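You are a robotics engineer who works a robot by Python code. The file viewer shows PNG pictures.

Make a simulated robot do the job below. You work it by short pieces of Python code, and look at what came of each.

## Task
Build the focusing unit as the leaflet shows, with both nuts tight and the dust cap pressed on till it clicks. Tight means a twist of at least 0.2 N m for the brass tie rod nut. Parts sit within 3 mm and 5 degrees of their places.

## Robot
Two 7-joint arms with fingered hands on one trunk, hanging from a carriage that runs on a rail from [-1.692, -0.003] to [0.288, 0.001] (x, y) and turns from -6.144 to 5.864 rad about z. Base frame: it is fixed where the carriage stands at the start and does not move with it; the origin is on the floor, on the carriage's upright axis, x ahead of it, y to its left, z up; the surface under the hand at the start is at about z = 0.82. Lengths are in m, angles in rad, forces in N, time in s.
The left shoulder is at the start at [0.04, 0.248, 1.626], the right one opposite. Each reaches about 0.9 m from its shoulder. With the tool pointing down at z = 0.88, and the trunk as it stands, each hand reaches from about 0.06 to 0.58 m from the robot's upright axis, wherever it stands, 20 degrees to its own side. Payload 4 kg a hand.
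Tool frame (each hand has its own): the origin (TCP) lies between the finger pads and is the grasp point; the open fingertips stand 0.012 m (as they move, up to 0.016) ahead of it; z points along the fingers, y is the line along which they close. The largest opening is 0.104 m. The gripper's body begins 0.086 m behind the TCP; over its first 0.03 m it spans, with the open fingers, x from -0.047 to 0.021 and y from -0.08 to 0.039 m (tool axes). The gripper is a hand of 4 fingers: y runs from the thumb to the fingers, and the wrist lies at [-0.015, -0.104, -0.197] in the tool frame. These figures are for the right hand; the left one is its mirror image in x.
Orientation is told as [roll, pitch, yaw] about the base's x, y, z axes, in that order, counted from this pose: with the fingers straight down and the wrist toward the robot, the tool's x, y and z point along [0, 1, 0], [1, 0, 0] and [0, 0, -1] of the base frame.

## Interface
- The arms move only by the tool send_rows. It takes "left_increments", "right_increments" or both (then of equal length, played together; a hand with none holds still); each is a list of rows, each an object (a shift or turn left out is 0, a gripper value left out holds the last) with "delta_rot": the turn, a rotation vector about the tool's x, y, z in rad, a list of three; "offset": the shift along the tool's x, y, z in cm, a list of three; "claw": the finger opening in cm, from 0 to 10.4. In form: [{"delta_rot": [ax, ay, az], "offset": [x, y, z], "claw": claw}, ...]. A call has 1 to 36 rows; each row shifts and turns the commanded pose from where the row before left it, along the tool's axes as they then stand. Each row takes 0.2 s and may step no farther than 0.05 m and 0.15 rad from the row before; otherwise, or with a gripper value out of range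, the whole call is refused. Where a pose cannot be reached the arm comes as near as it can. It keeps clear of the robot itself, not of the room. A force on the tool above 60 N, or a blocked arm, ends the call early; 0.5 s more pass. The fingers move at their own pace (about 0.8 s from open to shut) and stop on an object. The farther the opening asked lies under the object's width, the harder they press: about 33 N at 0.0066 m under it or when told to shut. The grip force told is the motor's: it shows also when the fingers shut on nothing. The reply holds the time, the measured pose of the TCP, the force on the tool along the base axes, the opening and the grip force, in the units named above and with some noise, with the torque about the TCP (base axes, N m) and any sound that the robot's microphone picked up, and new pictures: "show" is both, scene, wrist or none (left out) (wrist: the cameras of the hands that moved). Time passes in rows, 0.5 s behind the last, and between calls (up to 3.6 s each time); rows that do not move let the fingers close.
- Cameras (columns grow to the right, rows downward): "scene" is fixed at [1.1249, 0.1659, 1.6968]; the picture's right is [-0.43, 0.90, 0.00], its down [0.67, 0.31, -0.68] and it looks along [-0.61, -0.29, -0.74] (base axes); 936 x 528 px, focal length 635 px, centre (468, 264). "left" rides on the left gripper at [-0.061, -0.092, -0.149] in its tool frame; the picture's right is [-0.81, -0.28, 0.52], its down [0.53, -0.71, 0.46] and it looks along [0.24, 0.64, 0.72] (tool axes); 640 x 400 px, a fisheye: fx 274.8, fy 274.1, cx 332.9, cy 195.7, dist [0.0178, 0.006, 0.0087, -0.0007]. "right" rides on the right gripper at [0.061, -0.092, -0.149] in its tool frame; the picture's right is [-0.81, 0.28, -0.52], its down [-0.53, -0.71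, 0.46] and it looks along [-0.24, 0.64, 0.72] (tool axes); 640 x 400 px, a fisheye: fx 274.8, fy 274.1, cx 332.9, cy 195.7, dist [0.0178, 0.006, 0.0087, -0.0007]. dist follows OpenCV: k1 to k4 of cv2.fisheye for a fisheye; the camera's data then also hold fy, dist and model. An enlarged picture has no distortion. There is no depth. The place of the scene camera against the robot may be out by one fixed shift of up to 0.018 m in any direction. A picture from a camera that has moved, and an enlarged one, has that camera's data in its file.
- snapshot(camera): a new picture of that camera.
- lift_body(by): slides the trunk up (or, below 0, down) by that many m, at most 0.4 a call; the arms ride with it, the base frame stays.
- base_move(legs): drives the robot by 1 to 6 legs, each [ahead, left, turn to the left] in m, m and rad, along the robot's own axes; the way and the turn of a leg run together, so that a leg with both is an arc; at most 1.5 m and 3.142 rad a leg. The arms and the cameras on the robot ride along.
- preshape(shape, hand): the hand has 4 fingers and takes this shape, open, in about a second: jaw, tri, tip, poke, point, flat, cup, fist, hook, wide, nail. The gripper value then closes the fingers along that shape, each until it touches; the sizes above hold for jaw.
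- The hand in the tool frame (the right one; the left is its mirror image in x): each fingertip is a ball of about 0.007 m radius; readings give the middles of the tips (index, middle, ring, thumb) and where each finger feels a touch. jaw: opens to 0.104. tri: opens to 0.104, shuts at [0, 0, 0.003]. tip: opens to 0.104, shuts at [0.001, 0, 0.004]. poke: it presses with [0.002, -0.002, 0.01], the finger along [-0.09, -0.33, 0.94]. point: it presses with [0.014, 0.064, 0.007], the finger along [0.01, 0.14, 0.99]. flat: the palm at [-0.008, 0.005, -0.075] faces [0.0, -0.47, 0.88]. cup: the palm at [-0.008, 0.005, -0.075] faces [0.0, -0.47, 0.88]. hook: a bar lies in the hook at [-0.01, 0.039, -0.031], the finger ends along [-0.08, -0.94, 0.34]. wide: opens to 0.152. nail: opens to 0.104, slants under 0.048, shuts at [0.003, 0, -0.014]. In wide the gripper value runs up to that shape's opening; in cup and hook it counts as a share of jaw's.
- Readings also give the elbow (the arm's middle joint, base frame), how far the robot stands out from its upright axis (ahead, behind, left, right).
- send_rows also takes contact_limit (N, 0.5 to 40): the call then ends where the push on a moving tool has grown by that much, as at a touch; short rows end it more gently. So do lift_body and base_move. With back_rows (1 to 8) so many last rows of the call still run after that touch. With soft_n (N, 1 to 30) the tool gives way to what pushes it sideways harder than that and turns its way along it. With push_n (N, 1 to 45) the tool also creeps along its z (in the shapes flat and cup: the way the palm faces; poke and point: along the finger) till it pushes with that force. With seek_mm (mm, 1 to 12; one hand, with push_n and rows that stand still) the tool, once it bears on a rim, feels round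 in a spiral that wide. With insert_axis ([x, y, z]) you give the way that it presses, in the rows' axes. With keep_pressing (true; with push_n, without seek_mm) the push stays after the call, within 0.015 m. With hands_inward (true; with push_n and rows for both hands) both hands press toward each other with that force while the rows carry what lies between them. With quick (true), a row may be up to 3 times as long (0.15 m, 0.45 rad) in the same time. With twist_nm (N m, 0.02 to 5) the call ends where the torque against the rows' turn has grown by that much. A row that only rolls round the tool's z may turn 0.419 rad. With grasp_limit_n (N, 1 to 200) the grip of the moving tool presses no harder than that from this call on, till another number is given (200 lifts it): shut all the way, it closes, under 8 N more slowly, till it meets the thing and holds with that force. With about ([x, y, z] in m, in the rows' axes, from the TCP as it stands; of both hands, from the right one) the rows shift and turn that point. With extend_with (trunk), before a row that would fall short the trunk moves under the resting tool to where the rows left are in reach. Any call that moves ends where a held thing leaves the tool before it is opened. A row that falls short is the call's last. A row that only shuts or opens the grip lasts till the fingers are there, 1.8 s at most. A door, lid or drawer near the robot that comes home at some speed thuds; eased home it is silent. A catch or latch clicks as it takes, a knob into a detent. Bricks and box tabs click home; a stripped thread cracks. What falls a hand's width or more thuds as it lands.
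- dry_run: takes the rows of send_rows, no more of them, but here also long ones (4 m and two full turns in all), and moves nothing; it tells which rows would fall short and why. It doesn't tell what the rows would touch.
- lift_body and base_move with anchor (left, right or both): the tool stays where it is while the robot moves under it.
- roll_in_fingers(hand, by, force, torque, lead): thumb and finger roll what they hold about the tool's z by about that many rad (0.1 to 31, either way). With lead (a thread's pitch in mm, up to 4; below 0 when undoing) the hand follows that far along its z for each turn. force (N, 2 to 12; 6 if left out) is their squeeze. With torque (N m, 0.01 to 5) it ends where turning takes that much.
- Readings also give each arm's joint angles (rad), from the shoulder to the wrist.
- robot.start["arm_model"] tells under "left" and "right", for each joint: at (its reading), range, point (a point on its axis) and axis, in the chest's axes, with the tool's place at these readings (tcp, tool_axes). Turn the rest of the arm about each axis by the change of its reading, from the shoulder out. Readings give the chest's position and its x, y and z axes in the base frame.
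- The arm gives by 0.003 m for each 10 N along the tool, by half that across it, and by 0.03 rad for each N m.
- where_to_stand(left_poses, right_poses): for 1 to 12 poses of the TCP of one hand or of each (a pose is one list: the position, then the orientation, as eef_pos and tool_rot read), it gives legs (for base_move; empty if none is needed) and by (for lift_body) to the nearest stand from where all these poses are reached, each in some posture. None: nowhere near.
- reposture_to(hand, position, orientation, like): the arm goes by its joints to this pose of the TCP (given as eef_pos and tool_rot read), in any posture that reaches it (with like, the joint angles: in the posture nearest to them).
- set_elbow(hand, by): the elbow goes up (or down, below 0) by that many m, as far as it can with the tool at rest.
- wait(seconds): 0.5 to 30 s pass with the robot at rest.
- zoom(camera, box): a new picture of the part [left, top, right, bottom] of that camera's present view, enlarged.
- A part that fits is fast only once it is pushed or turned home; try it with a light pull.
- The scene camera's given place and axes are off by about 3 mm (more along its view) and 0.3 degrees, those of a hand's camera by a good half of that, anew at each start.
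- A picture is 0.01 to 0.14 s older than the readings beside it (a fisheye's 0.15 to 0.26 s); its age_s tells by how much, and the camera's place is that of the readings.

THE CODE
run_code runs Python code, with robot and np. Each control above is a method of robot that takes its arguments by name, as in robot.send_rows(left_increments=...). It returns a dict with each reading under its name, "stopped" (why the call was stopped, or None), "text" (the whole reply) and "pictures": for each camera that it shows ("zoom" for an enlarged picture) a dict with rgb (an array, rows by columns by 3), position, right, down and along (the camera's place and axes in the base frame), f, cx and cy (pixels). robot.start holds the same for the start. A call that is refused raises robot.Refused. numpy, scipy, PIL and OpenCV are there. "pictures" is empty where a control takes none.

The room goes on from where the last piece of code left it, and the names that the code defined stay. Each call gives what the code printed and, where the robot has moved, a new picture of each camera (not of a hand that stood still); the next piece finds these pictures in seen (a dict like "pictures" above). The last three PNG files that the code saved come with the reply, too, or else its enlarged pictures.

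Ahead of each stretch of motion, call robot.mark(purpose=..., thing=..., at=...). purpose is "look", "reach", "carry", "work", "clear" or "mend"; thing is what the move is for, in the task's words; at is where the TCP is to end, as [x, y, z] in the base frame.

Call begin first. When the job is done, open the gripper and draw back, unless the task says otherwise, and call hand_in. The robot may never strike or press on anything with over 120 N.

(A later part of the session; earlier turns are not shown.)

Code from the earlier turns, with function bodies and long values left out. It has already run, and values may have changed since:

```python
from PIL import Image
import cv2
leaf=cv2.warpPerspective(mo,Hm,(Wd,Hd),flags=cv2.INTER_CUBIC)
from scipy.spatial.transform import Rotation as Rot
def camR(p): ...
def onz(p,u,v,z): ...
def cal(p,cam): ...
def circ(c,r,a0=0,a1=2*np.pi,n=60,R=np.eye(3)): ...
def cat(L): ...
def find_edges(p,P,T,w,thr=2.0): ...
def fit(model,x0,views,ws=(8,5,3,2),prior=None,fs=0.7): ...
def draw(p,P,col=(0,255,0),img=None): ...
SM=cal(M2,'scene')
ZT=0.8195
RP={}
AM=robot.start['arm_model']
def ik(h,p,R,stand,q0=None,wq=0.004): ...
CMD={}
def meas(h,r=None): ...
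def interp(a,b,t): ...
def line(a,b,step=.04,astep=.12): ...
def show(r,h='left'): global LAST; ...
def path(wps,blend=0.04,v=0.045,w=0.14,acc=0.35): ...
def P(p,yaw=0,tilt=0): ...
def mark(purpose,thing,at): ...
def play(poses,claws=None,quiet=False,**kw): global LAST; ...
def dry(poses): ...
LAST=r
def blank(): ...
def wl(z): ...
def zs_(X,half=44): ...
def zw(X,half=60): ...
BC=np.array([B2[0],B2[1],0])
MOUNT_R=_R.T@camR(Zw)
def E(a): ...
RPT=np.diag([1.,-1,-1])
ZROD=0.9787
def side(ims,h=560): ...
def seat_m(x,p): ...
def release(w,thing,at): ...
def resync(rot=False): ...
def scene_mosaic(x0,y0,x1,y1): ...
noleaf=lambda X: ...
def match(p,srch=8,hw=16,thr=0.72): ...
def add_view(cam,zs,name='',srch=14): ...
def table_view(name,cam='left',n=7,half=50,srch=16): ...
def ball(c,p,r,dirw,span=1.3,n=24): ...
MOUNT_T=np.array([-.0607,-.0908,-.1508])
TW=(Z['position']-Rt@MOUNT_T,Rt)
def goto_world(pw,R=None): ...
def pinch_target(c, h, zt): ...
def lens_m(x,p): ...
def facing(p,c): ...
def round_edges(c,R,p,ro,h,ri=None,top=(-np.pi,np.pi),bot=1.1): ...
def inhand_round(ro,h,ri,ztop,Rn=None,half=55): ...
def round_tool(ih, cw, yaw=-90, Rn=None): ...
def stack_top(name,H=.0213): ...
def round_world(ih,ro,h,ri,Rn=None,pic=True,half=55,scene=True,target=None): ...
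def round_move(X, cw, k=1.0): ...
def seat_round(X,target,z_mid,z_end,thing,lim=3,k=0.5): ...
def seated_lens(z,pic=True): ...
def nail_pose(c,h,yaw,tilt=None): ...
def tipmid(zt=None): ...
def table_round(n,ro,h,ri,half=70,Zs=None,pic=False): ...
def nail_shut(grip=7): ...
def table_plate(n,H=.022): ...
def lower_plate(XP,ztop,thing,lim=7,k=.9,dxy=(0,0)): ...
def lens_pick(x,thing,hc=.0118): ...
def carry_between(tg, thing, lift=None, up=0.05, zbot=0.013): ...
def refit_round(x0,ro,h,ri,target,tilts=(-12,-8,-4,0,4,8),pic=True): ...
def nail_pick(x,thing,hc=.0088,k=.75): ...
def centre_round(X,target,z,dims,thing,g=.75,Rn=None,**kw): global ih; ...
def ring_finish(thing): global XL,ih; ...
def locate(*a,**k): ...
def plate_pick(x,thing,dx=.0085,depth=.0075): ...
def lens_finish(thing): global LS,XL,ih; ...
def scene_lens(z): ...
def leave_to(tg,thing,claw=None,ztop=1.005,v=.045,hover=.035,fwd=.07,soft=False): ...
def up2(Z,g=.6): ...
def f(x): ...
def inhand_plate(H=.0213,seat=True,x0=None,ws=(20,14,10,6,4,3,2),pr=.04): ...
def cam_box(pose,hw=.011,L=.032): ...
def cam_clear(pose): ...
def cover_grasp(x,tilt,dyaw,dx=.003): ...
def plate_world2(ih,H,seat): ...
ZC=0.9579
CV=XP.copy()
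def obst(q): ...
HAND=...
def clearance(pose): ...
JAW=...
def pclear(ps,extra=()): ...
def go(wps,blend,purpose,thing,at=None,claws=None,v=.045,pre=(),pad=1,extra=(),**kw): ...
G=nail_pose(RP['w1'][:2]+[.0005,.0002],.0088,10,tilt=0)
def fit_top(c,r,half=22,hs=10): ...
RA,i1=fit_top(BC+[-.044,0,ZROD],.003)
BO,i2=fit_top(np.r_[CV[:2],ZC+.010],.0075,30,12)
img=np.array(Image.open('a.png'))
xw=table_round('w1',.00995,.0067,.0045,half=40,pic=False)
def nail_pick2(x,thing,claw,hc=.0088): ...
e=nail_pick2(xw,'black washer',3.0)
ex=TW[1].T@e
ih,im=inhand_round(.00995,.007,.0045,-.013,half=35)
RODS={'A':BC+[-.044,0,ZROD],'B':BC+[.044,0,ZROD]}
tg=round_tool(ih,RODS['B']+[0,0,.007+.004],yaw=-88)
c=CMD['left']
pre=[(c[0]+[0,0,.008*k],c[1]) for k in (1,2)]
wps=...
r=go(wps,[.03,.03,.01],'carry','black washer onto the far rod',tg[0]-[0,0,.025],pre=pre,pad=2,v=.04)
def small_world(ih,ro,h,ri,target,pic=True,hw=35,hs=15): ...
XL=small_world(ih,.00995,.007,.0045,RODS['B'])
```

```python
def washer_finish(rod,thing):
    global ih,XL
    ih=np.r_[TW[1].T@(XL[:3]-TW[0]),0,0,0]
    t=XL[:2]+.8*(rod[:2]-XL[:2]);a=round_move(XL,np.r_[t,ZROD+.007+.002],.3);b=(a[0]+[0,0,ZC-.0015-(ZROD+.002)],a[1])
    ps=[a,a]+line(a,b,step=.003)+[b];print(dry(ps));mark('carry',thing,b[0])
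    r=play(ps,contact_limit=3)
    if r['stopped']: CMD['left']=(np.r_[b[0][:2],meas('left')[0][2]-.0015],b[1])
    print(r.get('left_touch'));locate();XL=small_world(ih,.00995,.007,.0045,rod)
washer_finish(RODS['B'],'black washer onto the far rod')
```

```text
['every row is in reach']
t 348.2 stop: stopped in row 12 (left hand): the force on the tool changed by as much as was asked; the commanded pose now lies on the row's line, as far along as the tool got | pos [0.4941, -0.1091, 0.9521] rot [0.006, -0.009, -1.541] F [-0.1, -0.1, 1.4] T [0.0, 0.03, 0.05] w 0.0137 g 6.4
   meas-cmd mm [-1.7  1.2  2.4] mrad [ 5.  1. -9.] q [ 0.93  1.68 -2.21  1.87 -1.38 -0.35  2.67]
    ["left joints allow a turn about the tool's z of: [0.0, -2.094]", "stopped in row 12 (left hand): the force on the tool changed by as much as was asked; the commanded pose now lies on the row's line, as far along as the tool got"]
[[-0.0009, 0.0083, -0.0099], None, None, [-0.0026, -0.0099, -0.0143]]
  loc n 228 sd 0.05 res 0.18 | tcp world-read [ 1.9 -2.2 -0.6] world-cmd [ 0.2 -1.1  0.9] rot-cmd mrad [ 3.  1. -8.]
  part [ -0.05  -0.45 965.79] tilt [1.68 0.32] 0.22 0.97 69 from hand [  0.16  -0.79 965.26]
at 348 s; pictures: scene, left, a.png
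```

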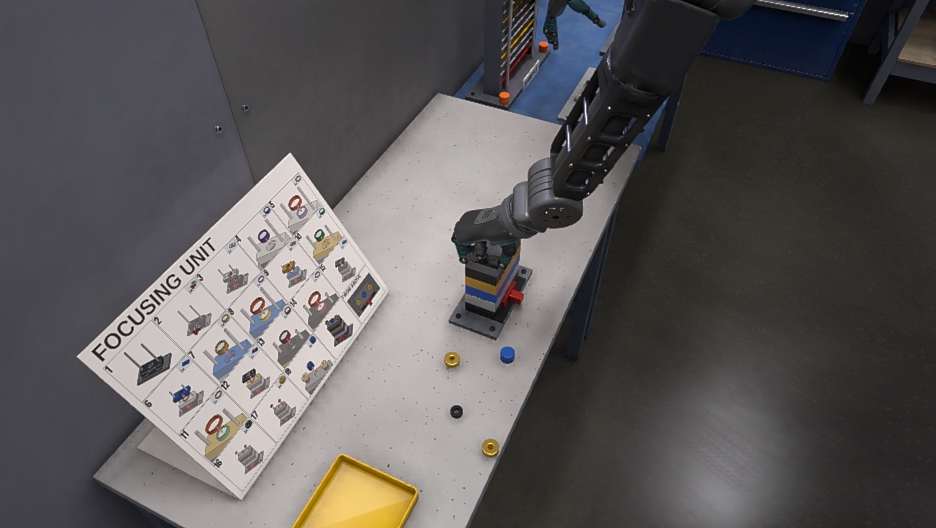

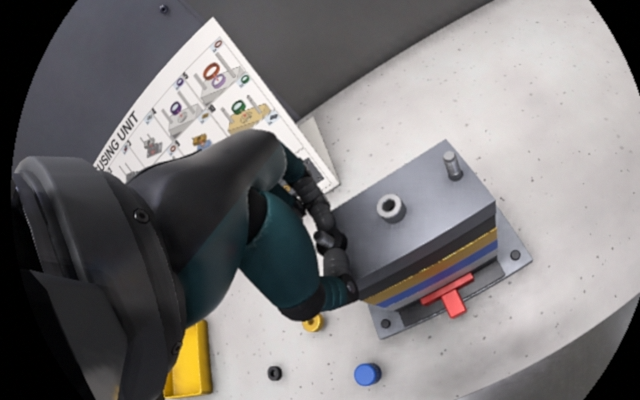

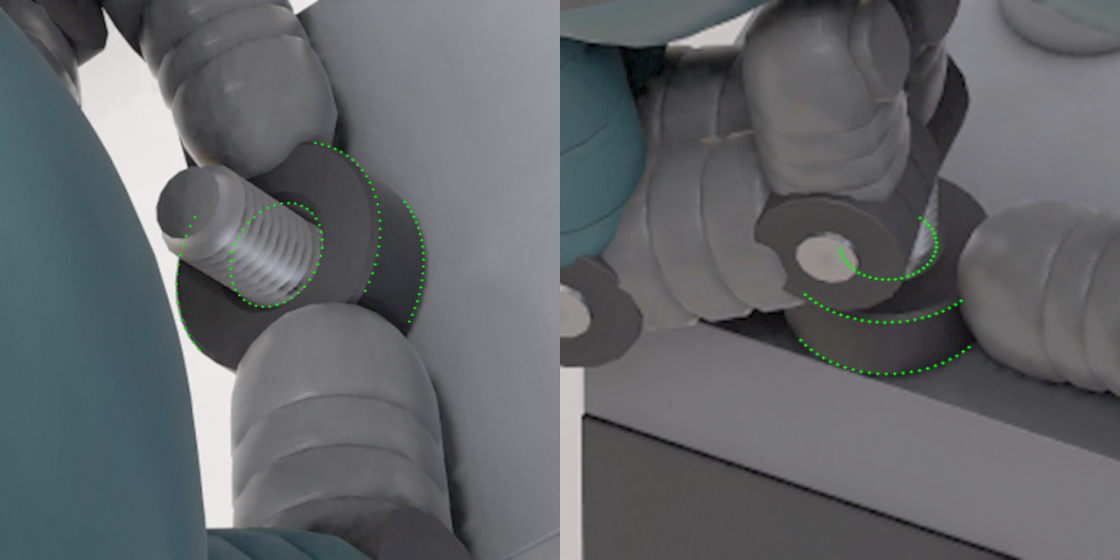

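```python
release(3.0,'black washer',CMD['left'][0]+[0,0,.04])
G=nail_pose(RP['w2'][:2]+[.0005,.0002],.0088,-38,tilt=0);c=CMD['left'];hov=(G[0]+[0,0,.018],G[1])
pre=[(c[0]+[0,0,.004],c[1])]
wps=[pre[-1],(np.r_[c[0][:2],.992],c[1]),(np.r_[c[0][:2]+[.09,.02],.985],interp(c,G,.4)[1]),(G[0]+[0,0,.06],G[1]),hov]
r=go(wps,[.012,.04,.025],'reach','second black washer',G[0],pre=pre,pad=2)
locate();xw=table_round('w2',.00995,.007,.0045,half=40);print((tipmid()-np.r_[xw[:2],ZT])*1000)
side([up2(zs_(BC+[0.02,0,.965],22))],450)
```

```text
t 349.6 stop: None | pos [0.4942, -0.1093, 0.9521] rot [0.005, -0.01, -1.541] F [-0.1, 0.1, 0.4] T [-0.02, 0.01, -0.02] w 0.0325 g 6.3
   meas-cmd mm [-1.8  2.   0.6] mrad [ 1.  1. -1.] q [ 0.93  1.68 -2.21  1.87 -1.38 -0.35  2.67]
    ["left joints allow a turn about the tool's z of: [0.0, -2.094]"]
13 ['every row is in reach']
 clear [ 3 15 29 44 61 79 91 86 75 63 56 56 56] 171
t 350.3 stop: stopped in row 2 (left hand): the held thing left the tool; the commanded pose is now the measured one | pos [0.4942, -0.1089, 0.9521] rot [0.005, -0.01, -1.541] F [0.3, 0.5, 1.5] T [-0.04, 0.02, -0.01] w 0.0298 g 0.0
   meas-cmd mm [-192.5  -43.1  121.4] mrad [  -7.   -9. -878.] q [ 0.93  1.68 -2.21  1.87 -1.38 -0.35  2.67]
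    ["left joints allow a turn about the tool's z of: [0.0, -2.094]", 'stopped in row 2 (left hand): the held thing left the tool; the commanded pose is now the measured one']
  loc n 231 sd 0.05 res 0.15 | tcp world-read [ 1.9 -2.4 -0.7] world-cmd [-190.5  -45.4  120.7] rot-cmd mrad [  -8.  -11. -877.]
  !! big offset, not synced
  table part w2 [0.23 0.14 0.15] h 6.75 0.16 0.97
[-190.7448  -44.4509  147.685 ]
at 350 s; pictures: scene, left, a.png
```

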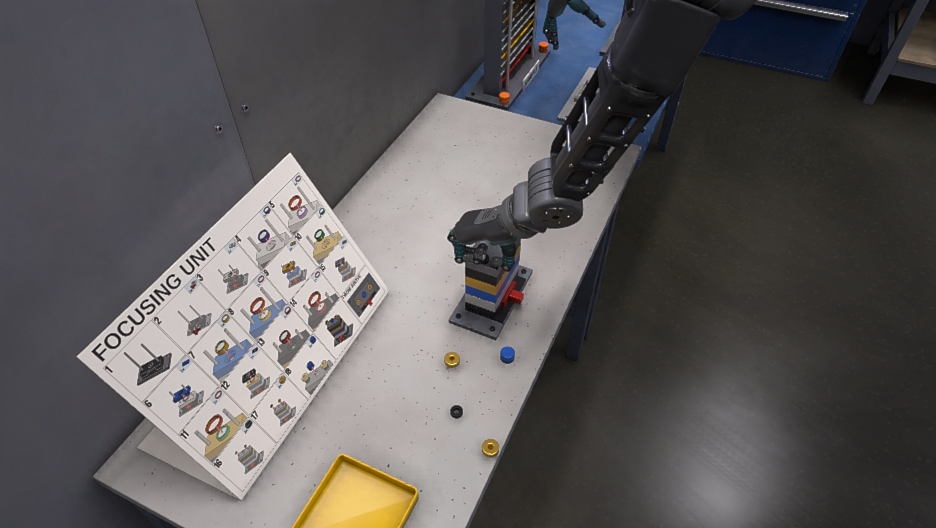

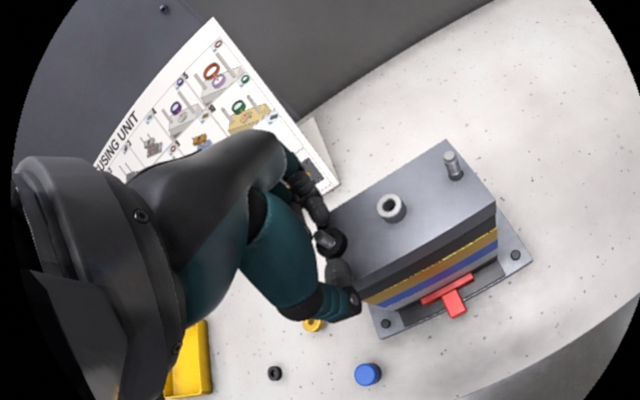

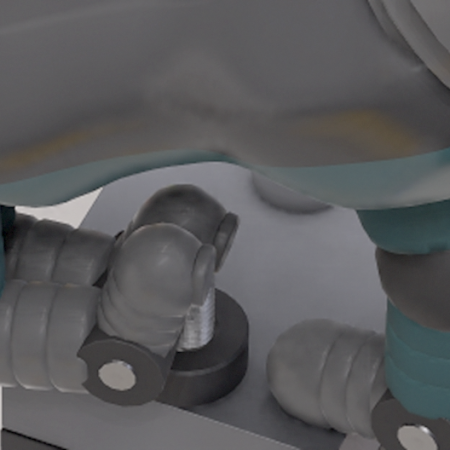

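```python
CMD['left']=(TW[0].copy(),TW[1].copy());locate()
c=CMD['left'];pre=[(c[0]+[0,0,.004],c[1])]
wps=[pre[-1],(np.r_[c[0][:2],.992],c[1]),(np.r_[c[0][:2]+[.09,.02],.985],interp(c,G,.4)[1]),(G[0]+[0,0,.06],G[1]),hov]
r=go(wps,[.012,.04,.025],'reach','second black washer',G[0],pre=pre,pad=2)
if not r['stopped']:
    locate();xw=table_round('w2',.00995,.007,.0045,half=40);print((tipmid()-np.r_[xw[:2],ZT])*1000)
side([up2(zs_(BC+[0.02,0,.965],22))],450)
```

```text
loc n 230 sd 0.05 res 0.15 | tcp world-read [ 1.9 -2.4 -0.7] world-cmd [-0.  0.  0.] rot-cmd mrad [-0. -0.  0.]
13 ['every row is in reach']
 clear [ 3 15 29 44 61 79 91 86 75 63 56 56 56] 171
t 353.9 stop: None | pos [0.6846, -0.0649, 0.8331] rot [0.004, 0.006, -0.665] F [-0.1, -0.2, -0.6] T [-0.01, -0.01, 0.01] w 0.03 g 0.1
   meas-cmd mm [-2.1  0.9  2.4] mrad [ 7.  2. -2.] q [-0.07  1.23 -1.16  1.08 -0.92 -0.31  2.99]
    ["left joints allow a turn about the tool's z of: [0.0, 0.0]"]
  loc n 137 sd 0.06 res 0.33 | tcp world-read [ 1.6 -1.3 -3.3] world-cmd [-0.5 -0.3 -1. ] rot-cmd mrad [6. 2. 1.]
  table part w2 [0.25 0.17 0.23] h 6.86 0.17 0.97
[-0.1905 -0.3752 26.022 ]
at 354 s; pictures: scene, left, a.png
```

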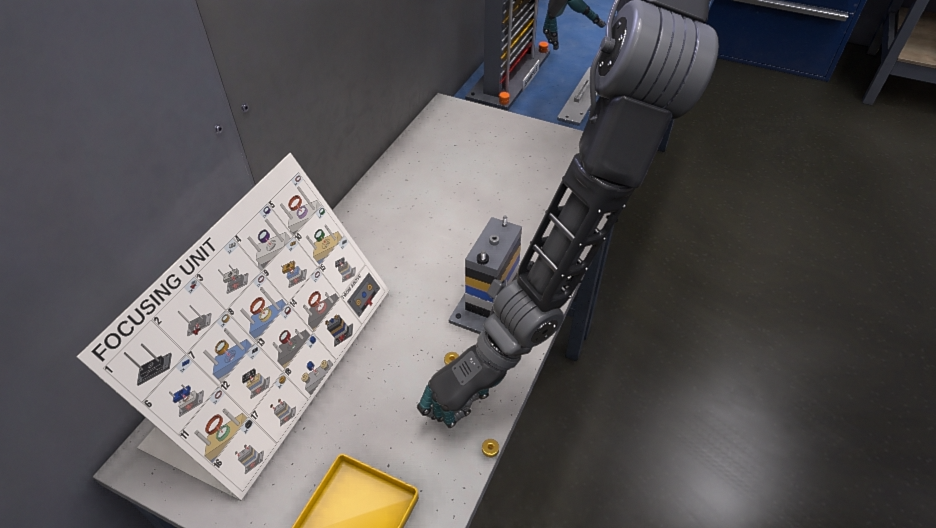

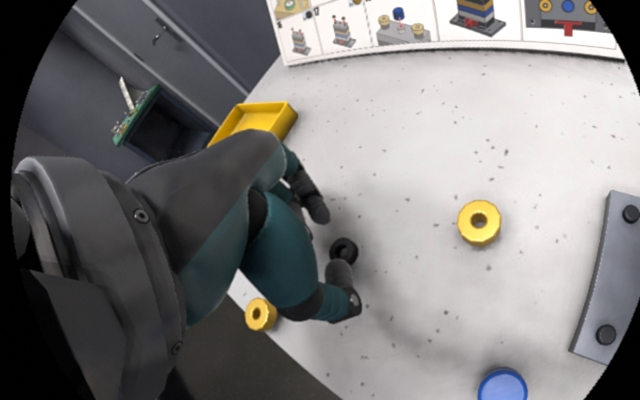

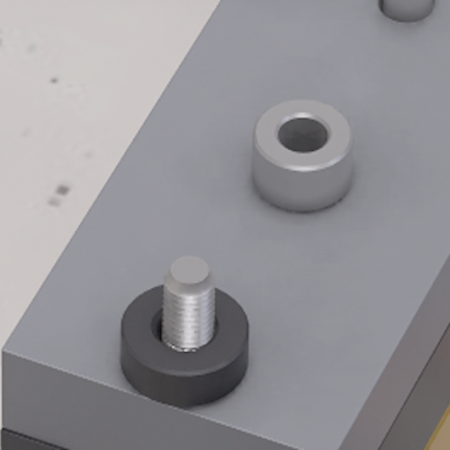

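```python
n1=onz(SM,732,1668,ZT+.013);n2=onz(SM,964,2197,ZT+.013);print(n1,n2)
A1=zw(n1,32);A2=zw(n2,30);B1=zs_(n1,11)
def nut_m(x,p):
    a=facing(p,x);return cat([circ(x[:3],x[3],n=48),circ(x[:3],x[4],n=36)])
Bn=dict(SM)
xn1,e,f=fit(nut_m,np.r_[n1,.012,.0045],[A1,SM],ws=(12,8,5,3,2),prior=[.003]*5);print(xn1,(xn1[2]-ZT)*1000,e,f)
xn2,e,f=fit(nut_m,np.r_[n2[:2]+xn1[:2]-n1[:2],xn1[2:]],[A2,SM],ws=(8,5,3,2),prior=[.003]*5);print(xn2,(xn2[2]-ZT)*1000,e,f)
img=[draw(A1,nut_m(xn1,A1)[0]),draw(A2,nut_m(xn2,A2)[0]),cv2.resize(leaf[1370:1460,865:965],(640,640),interpolation=cv2.INTER_CUBIC),cv2.resize(leaf[1535:1675,1020:1160],(640,640),interpolation=cv2.INTER_CUBIC)]
xc=table_round('cap',.0118,.016,None,half=40)
e=nail_pick2(xw,'second black washer',3.0)
ex=TW[1].T@e;print(ex)
if abs(ex[0])<1.6 and abs(ex[1])<3 and e[2]<10:
    nail_shut(6);print(LAST.get('left_touch'))
ih,im=inhand_round(.00995,.007,.0045,-.013,half=35)
side(img+[im],340)
```

```text
[ 0.6052 -0.1139  0.8309] [0.72   0.0054 0.8309]
[ 0.606  -0.1135  0.8318  0.0123  0.0047] 13.871082092832609 0.4184385856361754 0.8378378378378378
[0.7212 0.0058 0.8323 0.0126 0.0046] 14.344749406120627 0.36042033883667557 0.8837209302325582
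  table part cap [0.48 0.09 0.69] h 16.18 0.23 0.91
t 356.3 stop: stopped in row 9 (left hand): the force on the tool changed by as much as was asked; the commanded pose now lies on the row's line, as far along as the tool got | pos [0.6862, -0.0653, 0.8122] rot [0.003, 0.004, -0.665] F [-0.9, -0.1, 1.8] T [-0.02, 0.0, 0.0] w 0.0302 g 0.1
   meas-cmd mm [-0.2  0.5  2.9] mrad [-1. -1. -3.] q [-0.21  1.12 -0.87  0.97 -1.04 -0.22  2.94]
    ["left joints allow a turn about the tool's z of: [0.0, 0.0]", "stopped in row 9 (left hand): the force on the tool changed by as much as was asked; the commanded pose now lies on the row's line, as far along as the tool got"]
  loc n 79 sd 0.06 res 0.21 | tcp world-read [ 1.4 -1.1 -0.8] world-cmd [ 1.2 -0.6  0.7] rot-cmd mrad [-1. -3. -1.]
  tips off [ 1.2 -0.6  7.6]
[ 0.2772  1.2868 -7.6059]
t 358.0 stop: None | pos [0.686, -0.0649, 0.8122] rot [0.004, 0.004, -0.665] F [-1.1, 0.6, 4.4] T [-0.05, 0.0, -0.02] w 0.0142 g 6.2
   meas-cmd mm [-1.6  1.5  0.8] mrad [ 1.  2. -1.] q [-0.22  1.12 -0.87  0.97 -1.04 -0.22  2.94]
    ["left joints allow a turn about the tool's z of: [0.0, 0.0]"]
[[-0.0032, 0.0135, -0.0141], [0.0092, -0.0032, -0.0537], [0.0245, -0.0073, -0.0622], [-0.0037, -0.0167, -0.0147]]
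[[-0.0005, 0.0091, -0.0103], None, None, [-0.0026, -0.0108, -0.0124]]
in hand mm [ -1.61  -0.64 -13.75] deg [0.49 0.53] 0.25 0.93
at 358 s; pictures: scene, left, a.png
```

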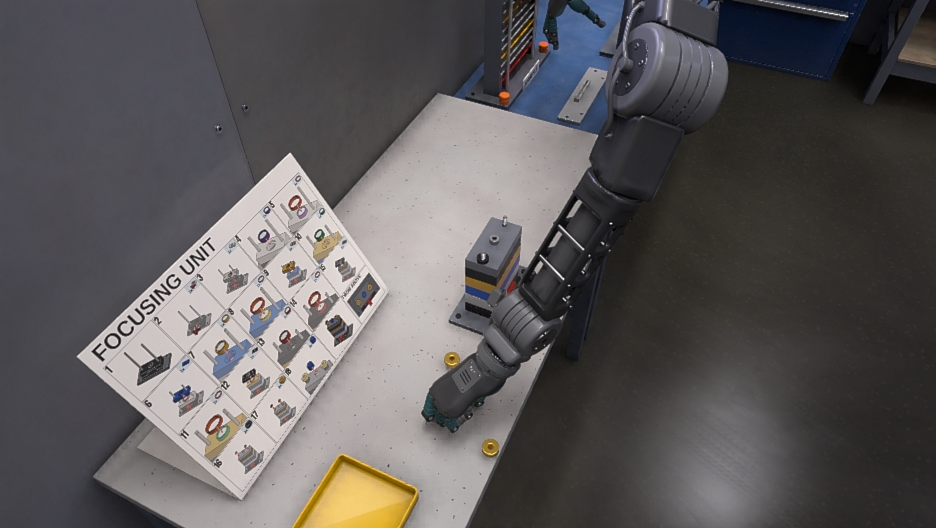

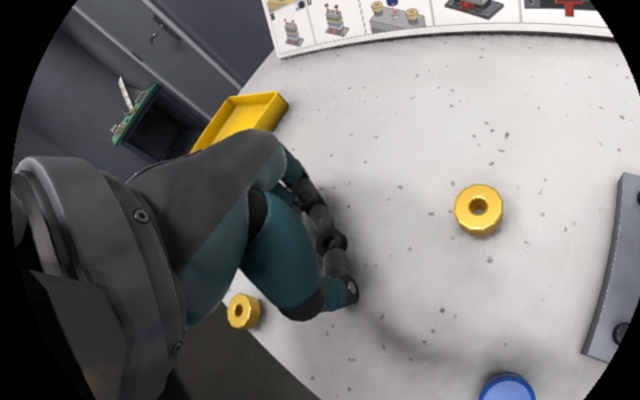

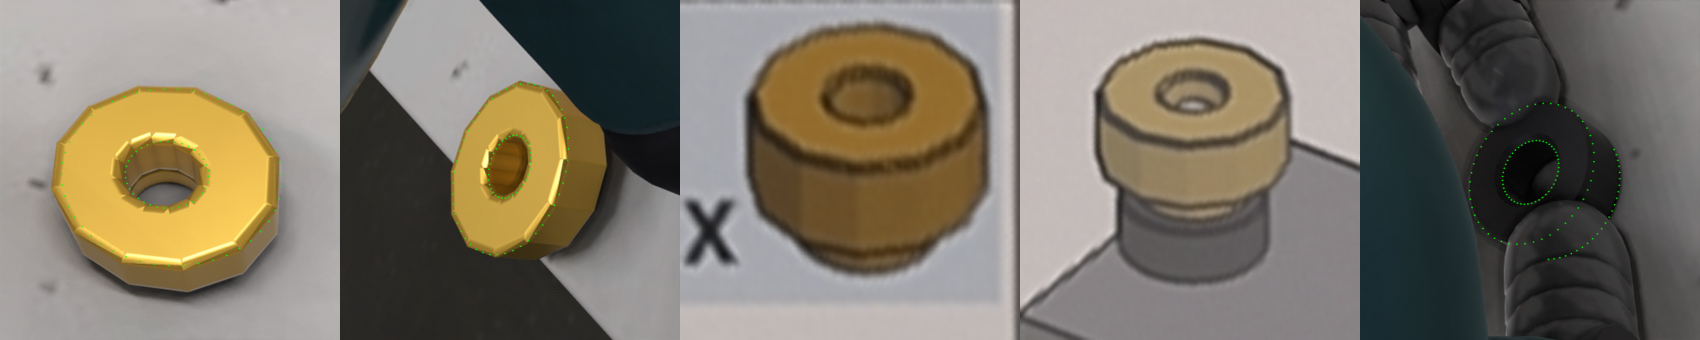

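```python
print(ih, CMD['left'][0], RODS)
blank()
```

```text
[-0.0016 -0.0006 -0.0138  0.0085  0.0093  0.    ] [ 0.6876 -0.0664  0.8114] {'A': array([ 0.406 , -0.1104,  0.9787]), 'B': array([ 0.494 , -0.1104,  0.9787])}
at 358 s; pictures: a.png
```

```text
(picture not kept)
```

```python
print(HAND,JAW)
print(LAST['text'])
blank()
```

```text
[([-0.008, 0.05, -0.035], 0.011), ([-0.014, 0.035, -0.075], 0.012), ([0.028, 0.035, -0.035], 0.011), ([0.03, 0.025, -0.08], 0.013), ([0, -0.04, -0.012], 0.011), ([-0.005, -0.04, -0.06], 0.02), ([0.025, -0.035, -0.1], 0.024), ([0.015, -0.06, -0.14], 0.038), ([0.015, -0.104, -0.197], 0.055), ([-0.064, -0.1, -0.162], 0.022), ([-0.03, -0.08, -0.15], 0.01)] [([-0.006, 0.045, 0.003], 0.009), ([0.011, 0.045, 0.003], 0.009), ([0.028, 0.045, 0.003], 0.009), ([0, -0.045, 0.003], 0.009), ([-0.006, 0.06, -0.035], 0.011), ([0.028, 0.06, -0.035], 0.011)]
time_s: 358.0
left_eef_pos: [0.686, -0.0649, 0.8122]
left_tool_rot: [0.004, 0.004, -0.665]
left_force: [-1.1, 0.6, 4.4]
left_torque: [-0.05, 0.0, -0.02]
left_width: 0.0142
left_gripper_force: 6.2
left_shape: nail
left_fingertips: [[-0.0032, 0.0135, -0.0141], [0.0092, -0.0032, -0.0537], [0.0245, -0.0073, -0.0622], [-0.0037, -0.0167, -0.0147]]
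left_touch: [[-0.0005, 0.0091, -0.0103], -, -, [-0.0026, -0.0108, -0.0124]]
left_joint angles: [-0.215, 1.115, -0.871, 0.972, -1.038, -0.222, 2.936]
left_elbow: [0.4858, 0.0932, 1.3279]
right_eef_pos: [-0.271, -0.2058, 0.9583]
right_tool_rot: [-0.111, 0.548, -1.295]
right_force: [-0.8, -0.3, 0.1]
right_torque: [0.01, 0.03, 0.0]
right_width: 0.104
right_gripper_force: 0.0
right_shape: jaw
right_fingertips: [[0.0062, 0.0571, 0.0028], [-0.0115, 0.0587, 0.0048], [-0.0282, 0.0584, 0.0002], [0.0002, -0.059, 0.0024]]
right_joint angles: [-0.852, 0.147, -0.002, 2.297, 0.0, -1.344, 0.005]
right_elbow: [-0.3666, 0.1125, 1.2561]
left joints allow a turn about the tool's z of: [0.0, 0.0]
trunk travel left (down, up): [-0.614, 0.149]
robot x, y, heading: [-0.0433, -0.0002, -1.344]
stands out: [0.276, 0.251, 0.748, 0.351]
chest position: [-0.0397, -0.0004, 1.4915]
chest axes: [[0.2236, -0.9747, 0.0], [0.9747, 0.2236, 0.0002], [-0.0002, 0.0, 1.0]]
at 358 s; pictures: a.png
```

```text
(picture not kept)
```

```python
ih[:3]+=[.0003,.0003,.0004];ih[3:]=0
tg=round_tool(ih,RODS['A']+[0,0,.011],yaw=-88)
c=CMD['left'];c=(c[0]+[0,0,.001],c[1])
pre=[(c[0]+[0,0,.008],c[1]),(c[0]+[0,0,.016],c[1])];s=pre[-1]
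wps=[s,(s[0]+[-.005,0,.06],s[1]),(np.r_[.60,-.075,1.005],interp(s,tg,.45)[1]),(np.r_[tg[0][:2],1.002],tg[1]),tg]
ps=pre+path(wps,blend=[.03,.04,.014],v=.04)
print(np.array([p[0] for p in ps]).round(3));print(dry(ps));print(pclear(ps))
blank()
```

```text
[[ 0.688 -0.066  0.82 ]
 [ 0.688 -0.066  0.828]
 [ 0.687 -0.066  0.84 ]
 [ 0.684 -0.066  0.865]
 [ 0.674 -0.067  0.899]
 [ 0.653 -0.07   0.931]
 [ 0.631 -0.072  0.962]
 [ 0.606 -0.075  0.99 ]
 [ 0.571 -0.08   1.004]
 [ 0.534 -0.087  1.004]
 [ 0.496 -0.094  1.003]
 [ 0.459 -0.101  1.003]
 [ 0.423 -0.108  1.002]
 [ 0.407 -0.111  0.988]
 [ 0.407 -0.111  0.976]]
['every row is in reach']
[[ 52  55  60  72  85 105 101  90  75  56  45  37  36  26  22]
 [168 170 173 181 195 206 216 225 225 217 211 212 220 218 213]]
at 358 s; pictures: scene, a.png
```

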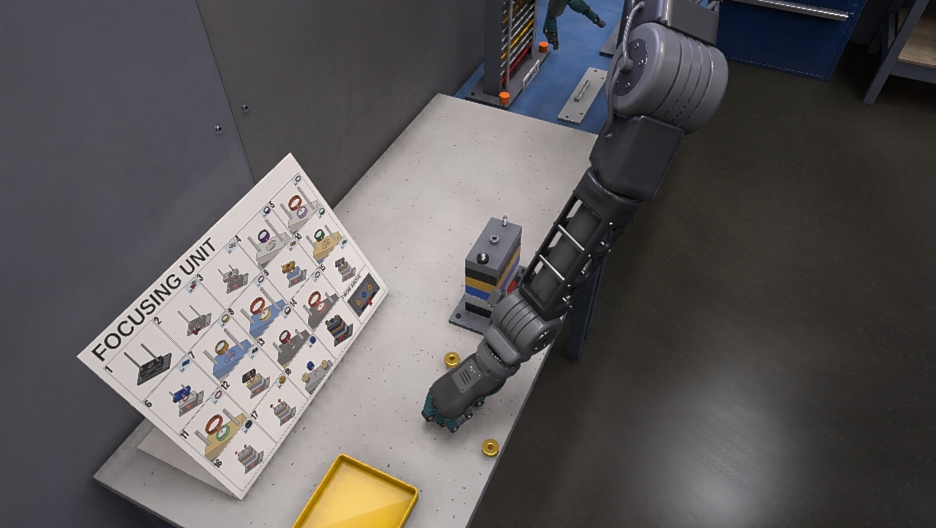

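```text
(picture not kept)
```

```python
r=go(wps,[.03,.04,.014],'carry','washer',pre=pre,v=.04,pad=2)
print(r['left_touch']);locate();XL=small_world(ih,.00995,.007,.0045,RODS['A'])
```

```text
17 ['every row is in reach']
 clear [ 52  55  60  72  85 105 101  90  75  56  45  37  36  26  22  22  22] 168
t 360.9 stop: stopped in row 12 (left hand): the held thing left the tool; the commanded pose is now the measured one | pos [0.5231, -0.0868, 1.0053] rot [0.002, 0.0, -1.245] F [-0.2, 0.4, 0.3] T [-0.01, 0.01, 0.01] w 0.0 g 0.0
   meas-cmd mm [115.8  23.9  29. ] mrad [  0.  -2. 291.] q [-0.22  1.86 -1.22  2.03 -1.06 -0.59  2.78]
    ["left joints allow a turn about the tool's z of: [0.349, -2.094]", 'stopped in row 12 (left hand): the held thing left the tool; the commanded pose is now the measured one']
Traceback (most recent call last):
  File "code113", line 2, in <module>
    print(r['left_touch']);locate();XL=small_world(ih,.00995,.007,.0045,RODS['A'])
          ~^^^^^^^^^^^^^^
KeyError: 'left_touch'
at 361 s; pictures: scene, left
```

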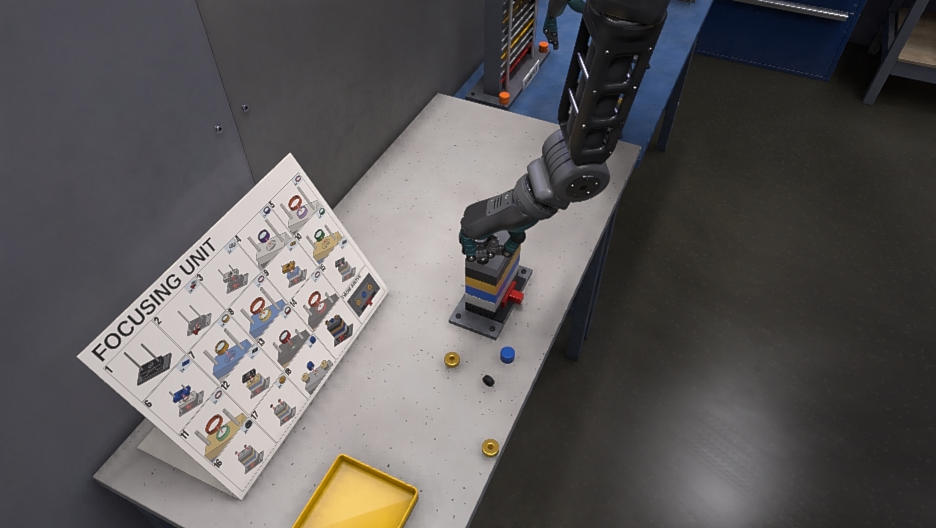

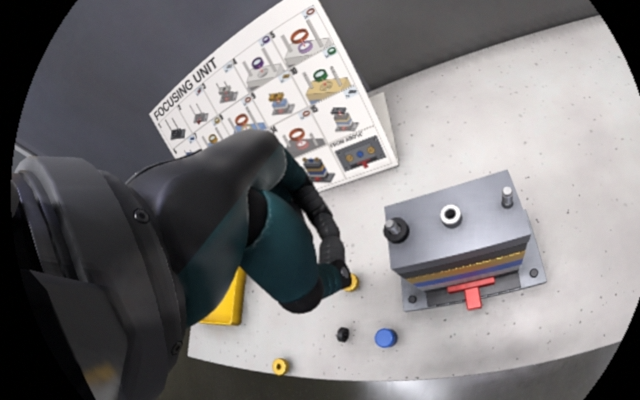

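```python
print(r['text'])
CMD['left']=meas('left')
s1=robot.zoom(camera='scene',box=[448,340,528,400])['pictures']['zoom']
s2=robot.zoom(camera='left',box=[310,305,410,365])['pictures']['zoom']
side([s1['rgb'],s2['rgb']],500)
```

```text
time_s: 360.9
left_eef_pos: [0.5231, -0.0868, 1.0053]
left_tool_rot: [0.002, 0.0, -1.245]
left_force: [-0.2, 0.4, 0.3]
left_torque: [-0.01, 0.01, 0.01]
left_width: 0.0
left_gripper_force: 0.0
left_shape: nail
left_fingertips: [[-0.0045, 0.0054, -0.0125], [0.009, -0.0041, -0.0481], [0.025, -0.0087, -0.0557], [-0.0036, -0.0084, -0.0147]]
left_joint angles: [-0.215, 1.857, -1.218, 2.028, -1.063, -0.588, 2.779]
left_elbow: [0.526, 0.062, 1.5517]
right_eef_pos: [-0.2703, -0.2059, 0.9576]
right_tool_rot: [-0.109, 0.544, -1.294]
right_force: [-0.2, 0.4, 0.0]
right_torque: [0.02, -0.01, -0.04]
right_width: 0.104
right_gripper_force: 0.2
right_shape: jaw
right_fingertips: [[0.0062, 0.0571, 0.0028], [-0.0115, 0.0587, 0.0048], [-0.0282, 0.0584, 0.0002], [0.0002, -0.059, 0.0024]]
right_joint angles: [-0.852, 0.143, -0.002, 2.299, -0.002, -1.344, 0.002]
right_elbow: [-0.3686, 0.1094, 1.2563]
left joints allow a turn about the tool's z of: [0.349, -2.094]
trunk travel left (down, up): [-0.614, 0.149]
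robot x, y, heading: [-0.0432, -0.0002, -1.344]
stands out: [0.267, 0.251, 0.632, 0.35]
chest position: [-0.0395, -0.0005, 1.4913]
chest axes: [[0.2236, -0.9747, 0.0001], [0.9747, 0.2236, 0.0002], [-0.0003, 0.0001, 1.0]]
stopped in row 12 (left hand): the held thing left the tool; the commanded pose is now the measured one
at 362 s; pictures: a.png
```

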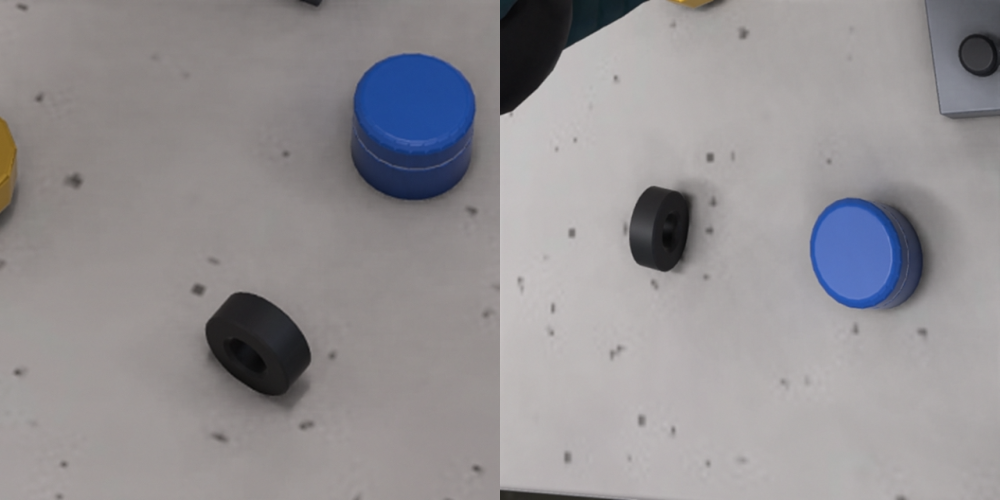

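```python
show(robot.wait(seconds=0.5)) if False else None
locate()
print(TW)
```

```text
  loc n 233 sd 0.06 res 0.14 | tcp world-read [ 1.  -1.  -1.8] world-cmd [ 1.  -1.  -1.8] rot-cmd mrad [-1.  0.  5.]
(array([ 0.5241, -0.0878,  1.0035]), array([[ 0.9458,  0.3249,  0.0019],
       [ 0.3249, -0.9458, -0.0006],
       [ 0.0016,  0.0012, -1.    ]]))
at 362 s; pictures: a.png
```

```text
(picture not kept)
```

```python
def rayz(p,uv,z):
    d=camR(p)@np.array([(uv[0]-p['cx'])/p['f'],(uv[1]-p['cy'])/p['f'],1]);return p['position']+d*(z-p['position'][2])/d[2]
Sc=cal(s1,'scene');H,W=Sc['rgb'].shape[:2];print(H,W)
c0=rayz(Sc,[204+258/500*528,343/500*528],ZT+.0104);print(c0)
Zw=zw(c0,30);Zs=zs_(c0,20)
for Z in (Zw,Zs): Z['rgb']=up2(Z,.55)
def wheel(x,p):
    ax=np.array([np.cos(x[3]),np.sin(x[3]),0]);c=np.array(x[:3]);s=np.sign((p['position']-c)@ax);ax=ax*s
    u=np.array([0,0,1.]);R=np.c_[u,np.cross(ax,u),ax];d=R.T@(p['position']-c);a=np.arctan2(d[1],d[0])
    return cat([circ(c+ax*.0035,.00995,n=50,R=R),circ(c+ax*.0035,.0045,n=24,R=R),circ(c-ax*.0035,.00995,a-1.4,a+1.4,24,R)])
res=[]
for a in np.radians([-30,-15,0,15,30]):
    x,e,f=fit(wheel,np.r_[c0,a],[Zw,Zs],ws=(20,14,10,6,4,3,2),prior=[.003]*3+[.3]);n=sum(find_edges(p,*wheel(x,p),1.5,1.5)[2].sum() for p in (Zw,Zs));res.append((n,x));print(x[:3].round(4),np.degrees(x[3]).round(1),e,f,n)
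xw=max(res,key=lambda t:t[0])[1]
side([draw(Zw,wheel(xw,Zw)[0]),draw(Zs,wheel(xw,Zs)[0])])
print(xn1,xn2,xc)
```

```text
528 936
[ 0.6183 -0.0422  0.8283]
[ 0.6179 -0.0422  0.8274] -13.0 0.22775657151945344 0.8777777777777778 64
[ 0.6179 -0.0422  0.8274] -13.0 0.23279383263417508 0.8795180722891566 64
[ 0.6179 -0.0422  0.8274] -13.0 0.2377496232990207 0.8901098901098901 68
[ 0.6179 -0.0422  0.8274] -13.1 0.25733507375018067 0.8735632183908046 64
[ 0.618  -0.0421  0.8287] 23.7 0.18617968055094714 0.8928571428571429 23
[ 0.606  -0.1135  0.8318  0.0123  0.0047] [0.7212 0.0058 0.8323 0.0126 0.0046] [ 0.559  -0.035   0.8346  0.0162]
at 362 s; pictures: a.png
```

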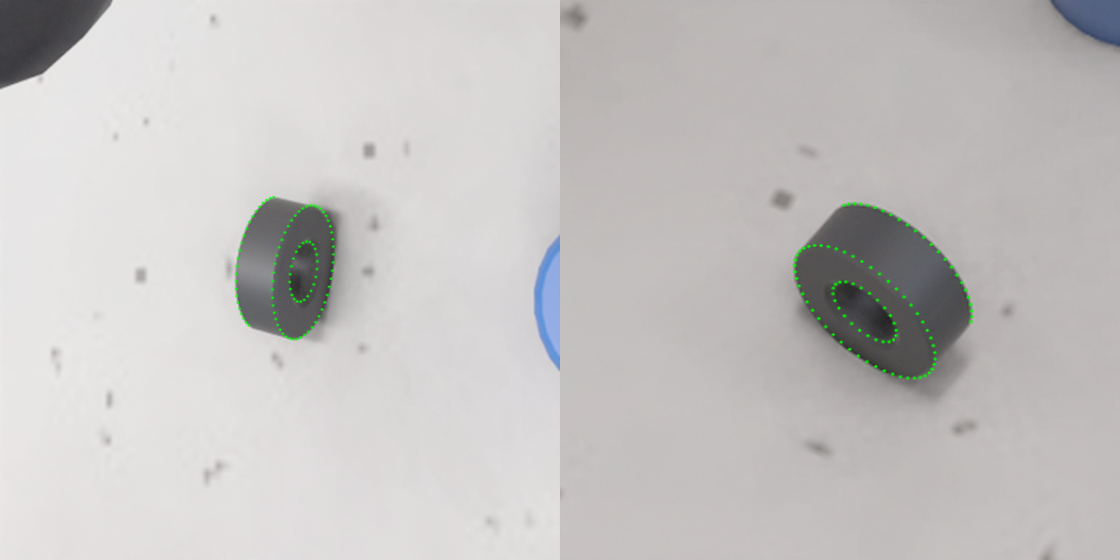

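```python
ft=np.array(LAST['left_fingertips']);tw=[TW[0]+TW[1]@ft[i] for i in (0,3)]
mid=(tw[0]+tw[1])/2
Zw=zw(mid,40);Zs=zs_(mid,22)
def sph(p,c,r):
    d=c-p['position'];d/=np.linalg.norm(d);u=np.cross(d,[0,0,1.]);u/=np.linalg.norm(u);return circ(c,r,n=40,R=np.c_[u,np.cross(d,u),d])[0]
ims=[]
for Z in (Zw,Zs):
    Z['rgb']=up2(Z,.55);im=draw(Z,sph(Z,tw[0],.007));im=draw(Z,sph(Z,tw[1],.007),(255,0,0),im);ims.append(im)
side(ims,640)
print(MOUNT_T,MOUNT_R)
```

```text
[-0.0607 -0.0908 -0.1508] [[-0.8123  0.5317  0.2399]
 [-0.2764 -0.713   0.6444]
 [ 0.5136  0.4571  0.7261]]
at 362 s; pictures: a.png
```

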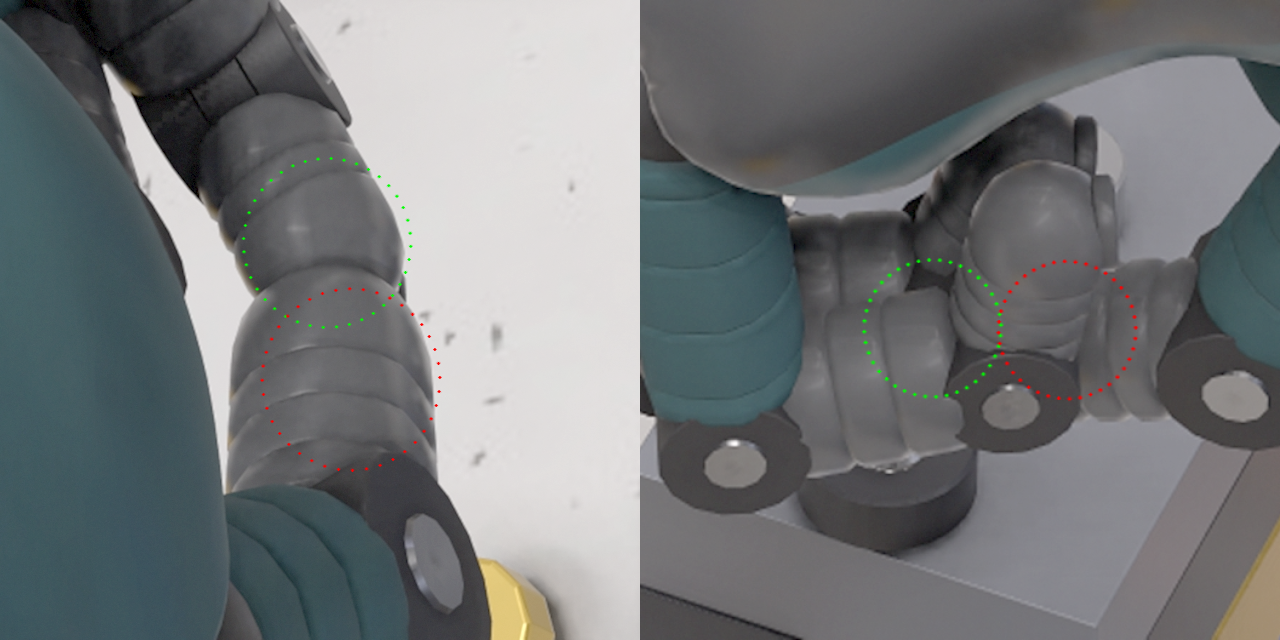

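```python
for j in robot.start['arm_model']['left']['joints'] if 'joints' in robot.start['arm_model']['left'] else [robot.start['arm_model']['left']]: print(j)
blank()
```

```text
{'at': [0.26023, 0.21031, -0.88383, 1.82073, -0.17087, -1.4186, 0.91665], 'range': [[-1.15192, 2.96706], [-0.40143, 2.56563], [-2.56563, 2.56563], [0.03491, 2.51327], [-2.86234, 2.86234], [-2.00713, 2.00713], [-3.00197, 3.00197]], 'point': [[0.04, 0.1765, 0.0], [0.04, 0.2483, 0.0], [0.0645, 0.2686, -0.092], [0.1418, 0.2927, -0.3064], [0.2186, 0.205, -0.3074], [0.3552, 0.0175, -0.2498], [0.3883, 0.0175, -0.2938]], 'axis': [[0.0, -1.0, 0.0], [0.9663, 0.0, 0.2573], [-0.2517, -0.2087, 0.945], [-0.7131, -0.6202, -0.3269], [-0.5717, 0.7843, -0.2409], [-0.6338, -0.6086, -0.4775], [-0.6017, 0.0, 0.7987]], 'slides': [False, False, False, False, False, False, False], 'tcp': [0.4597, 0.0025, -0.4471], 'tool_axes': [[-0.0001, 1.0, -0.0001], [1.0, 0.0001, -0.0001], [-0.0001, -0.0001, -1.0]]}
at 362 s; pictures: a.png
```

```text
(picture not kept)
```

```python
ST=(-0.0397,-1.344,1.4913);qn=np.array(LAST['left_joint angles'])
def lean(c,yaw,phi,pin=np.array([-.002,0,.003])):
    # hand's body leans toward the tool's +x (as it points when upright) by phi degrees
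    R0_=P([0,0,0],yaw)[1];R=R0_@Rot.from_rotvec([0,-np.radians(phi),0]).as_matrix()
    return np.array(c)-R@pin,R
cw=np.r_[xw[:2],ZT+.0102];yw=np.degrees(xw[3])-90
print(lean(cw,yw,45)[1].round(2))
for phi in (-60,-45,-30,-15,0,15,30,45):
    g=lean(cw,yw,phi);q,e,el,mg=ik('left',*g,ST,qn);print('pick',phi,q.round(2),round(e*1000,1),el.round(2),round(mg,2))
for yaw in (-120,-90,-60,-30):
  for phi in (-90,-75,-60,-45,45,60):
    g=lean(RODS['A']-[0,0,.005],yaw,phi);q,e,el,mg=ik('left',*g,ST,qn);print('place',yaw,phi,q.round(2),round(e*1000,1),el.round(2),round(mg,2))
blank()
```

```text
[[ 0.69 -0.23 -0.69]
 [-0.16 -0.97  0.16]
 [-0.71  0.   -0.71]]
pick -60 [-0.23  1.   -1.23  1.05 -1.33 -1.11  1.86] 0.0 [0.45 0.11 1.29] 0.9
pick -45 [-0.2   1.15 -1.28  1.17 -1.37 -0.91  2.08] 0.0 [0.48 0.1  1.33] 0.92
pick -30 [-0.12  1.24 -1.35  1.18 -1.58 -0.72  2.46] 0.1 [0.5  0.09 1.36] 0.54
pick -15 [ 0.51  1.22 -2.2   1.1  -1.65 -0.78  2.95] 4.2 [0.51 0.04 1.37] 0.05
pick 0 [ 0.73  1.24 -2.43  1.21 -1.58 -0.72  2.95] 50.3 [0.52 0.02 1.38] 0.05
pick 15 [ 0.79  1.28 -2.43  1.29 -1.58 -0.6   2.95] 97.1 [0.52 0.02 1.4 ] 0.05
pick 30 [ 0.68  1.35 -2.19  1.37 -1.58 -0.41  2.95] 143.5 [0.52 0.04 1.41] 0.05
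pick 45 [ 0.11  0.86 -0.58  0.18 -0.75  1.37  1.46] 73.0 [0.45 0.02 1.27] 0.15
place -120 -90 [-0.47  0.96 -1.06  1.62 -1.68 -1.54  0.98] 0.0 [0.44 0.15 1.3 ] 0.46
place -120 -75 [-0.38  1.15 -1.22  1.83 -1.46 -1.46  1.07] 0.0 [0.48 0.13 1.34] 0.55
place -120 -60 [-0.27  1.32 -1.33  2.   -1.3  -1.31  1.21] 0.0 [0.5  0.11 1.38] 0.52
place -120 -45 [-0.19  1.47 -1.36  2.1  -1.19 -1.08  1.38] 0.0 [0.52 0.09 1.43] 0.41
place -120 45 [ 0.04  1.39 -1.07  1.41 -0.37  1.03  1.67] 0.0 [0.52 0.07 1.41] 0.98
place -120 60 [ 0.18  1.21 -1.16  1.12 -0.39  1.36  1.8 ] 0.0 [0.51 0.05 1.36] 0.65
place -90 -90 [-0.63  0.58 -0.63  1.66 -1.59 -1.53  0.74] 0.0 [0.34 0.19 1.25] 0.48
place -90 -75 [-0.58  0.82 -0.78  1.88 -1.26 -1.55  0.83] 0.0 [0.4  0.18 1.28] 0.45
place -90 -60 [-0.42  1.08 -1.01  2.05 -0.96 -1.56  1.04] 0.0 [0.46 0.13 1.32] 0.45
place -90 -45 [-0.23  1.29 -1.21  2.17 -0.76 -1.42  1.29] 0.0 [0.5  0.1  1.38] 0.34
place -90 45 [-0.1   1.51 -1.19  1.57  0.4   0.79  1.31] 0.0 [0.53 0.08 1.44] 0.94
place -90 60 [-0.13  1.35 -1.1   1.31  0.23  1.09  1.59] 0.0 [0.51 0.09 1.39] 0.92
place -60 -90 [-0.54  0.15 -0.3   1.58 -1.61 -1.57  0.55] 0.0 [0.22 0.16 1.2 ] 0.43
place -60 -75 [-0.62  0.24 -0.32  1.8  -1.37 -1.51  0.58] 0.0 [0.24 0.19 1.22] 0.5
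place -60 -60 [-0.68  0.41 -0.34  1.99 -1.07 -1.49  0.69] 0.0 [0.29 0.21 1.24] 0.47
place -60 -45 [-0.44  1.   -0.76  2.14 -0.52 -1.68  1.19] 0.1 [0.45 0.14 1.31] 0.33
place -60 45 [ 1.31  1.87 -2.52  2.1  -1.07 -0.22  2.95] 73.0 [0.5  0.17 1.49] 0.05
place -60 60 [-0.24  1.41 -1.26  1.54  1.    1.04  1.17] 0.0 [0.52 0.1  1.41] 0.91
place -30 -90 [ 1.06  0.4  -2.52  1.42  1.23 -1.96  1.75] 19.4 [ 0.37 -0.21  1.32] 0.05
place -30 -75 [ 1.1   0.52 -2.45  1.63  1.09 -1.96  1.94] 0.1 [ 0.41 -0.19  1.34] 0.05
place -30 -60 [ 1.05  0.77 -2.26  1.84  0.8  -1.96  2.01] 0.1 [ 0.46 -0.14  1.35] 0.05
place -30 -45 [ 0.61  1.06 -1.71  2.02  0.36 -1.96  1.88] 0.2 [ 0.49 -0.02  1.34] 0.05
place -30 45 [-1.1   0.21  0.41  1.94 -1.07  0.24  2.5 ] 0.3 [0.23 0.3  1.32] 0.05
place -30 60 [-1.02  0.2   0.41  1.75 -0.53  0.51  2.1 ] 0.1 [0.23 0.28 1.3 ] 0.13
at 362 s; pictures: a.png
```

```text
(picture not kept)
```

```python
c=CMD['left']
for phi in (15,5,0,-5,-10,-20,-30):
    g=lean(cw,yw,phi);hov=(g[0]+[0,0,.05],g[1])
    ps=[(np.r_[.58,-.06,1.0],interp(c,g,.5)[1]),hov,g];d1=dry(ps)
    up=(g[0]+[0,0,.08],g[1]);pl=lean(RODS['A']+[0,0,.008],-100,phi-90)
    mid=(np.r_[.52,-.07,1.03],interp(g,pl,.5)[1])
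    d2=dry(ps+[up,mid,(pl[0]+[0,0,.03],pl[1]),pl,(pl[0]-[0,0,.02],pl[1])])
    print(phi,d1,'\n     ',d2)
rng=np.random.default_rng(1);rg=np.array(AM['left']['range'])
for phi in (15,0,-10):
    g=lean(cw,yw,phi);out=[]
    for i in range(12):
        q,e,el,mg=ik('left',*g,ST,rg[:,0]+rng.random(7)*(rg[:,1]-rg[:,0]))
        if e<.002 and not any(np.abs(q-o).max()<.3 for o in out): out.append(q);print(phi,q.round(2),el.round(2),round(mg,2))
blank()
```

```text
15 ['left hand would fall short: row 3 (row 3: the arm is stretched; short by 0.008 m and 0.0 rad; the last pose is in reach with the trunk moved by -0.1 m; with extend_with the robot looks for a place from which the rows are in reach)'] 
      ['left hand would fall short: row 3 (row 3: the arm is stretched; short by 0.008 m and 0.0 rad; another posture of the arm reaches the last pose; with extend_with the robot looks for a place from which the rows are in reach)']
5 ['every row is in reach'] 
      ['every row is in reach']
0 ['every row is in reach'] 
      ['every row is in reach']
-5 ['every row is in reach'] 
      ['every row is in reach']
-10 ['left hand would fall short: row 2, 3 (row 2: joint 2, 3 at its end (1 is at the shoulder); short by 0.022 m and 0.052 rad; another posture of the arm reaches the last pose; with extend_with the robot looks for a place from which the rows are in reach)'] 
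      ['left hand would fall short: row 2, 3, 4, 5, 6, 7, 8 (row 2: joint 2, 3 at its end (1 is at the shoulder); short by 0.022 m and 0.052 rad; another posture of the arm reaches the last pose; with extend_with the robot looks for a place from which the rows are in reach)']
-20 ['every row is in reach'] 
      ['every row is in reach']
-30 ['every row is in reach'] 
      ['every row is in reach']
0 [-0.12  0.39  1.12  0.82  0.97 -1.31 -1.95] [0.35 0.07 1.2 ] 0.69
0 [0.57 0.51 2.4  0.82 2.62 1.45 0.62] [ 0.41 -0.07  1.25] 0.17
0 [ 0.24  1.18 -1.75  0.82 -2.37 -0.8  -2.61] [0.5  0.05 1.34] 0.39
0 [-0.46  0.95 -0.23  0.82 -0.52  0.76  1.05] [0.45 0.13 1.3 ] 0.7
0 [-0.45  0.73  0.27  0.82 -1.15  0.91  1.23] [0.41 0.14 1.27] 0.7
0 [2.92 2.   2.23 0.82 0.19 0.72 0.75] [0.48 0.1  1.33] 0.05
0 [-0.08  1.17 -1.2   0.82  0.4   0.74  0.66] [0.49 0.08 1.34] 0.78
-10 [-0.36  0.38  0.84  1.01  1.34 -1.04 -1.95] [0.33 0.13 1.21] 0.78
-10 [2.83 1.94 2.22 1.01 0.6  0.57 0.31] [0.49 0.11 1.35] 0.14
-10 [-0.14  1.24 -1.21  1.01 -2.35 -0.61 -2.92] [0.5  0.09 1.36] 0.08
-10 [0.66 0.46 2.48 1.01 2.67 1.42 0.37] [ 0.4  -0.1   1.25] 0.09
-10 [-0.    1.25 -1.41  1.01  0.91  0.64  0.17] [0.5  0.08 1.36] 0.97
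at 362 s; pictures: scene, a.png
```

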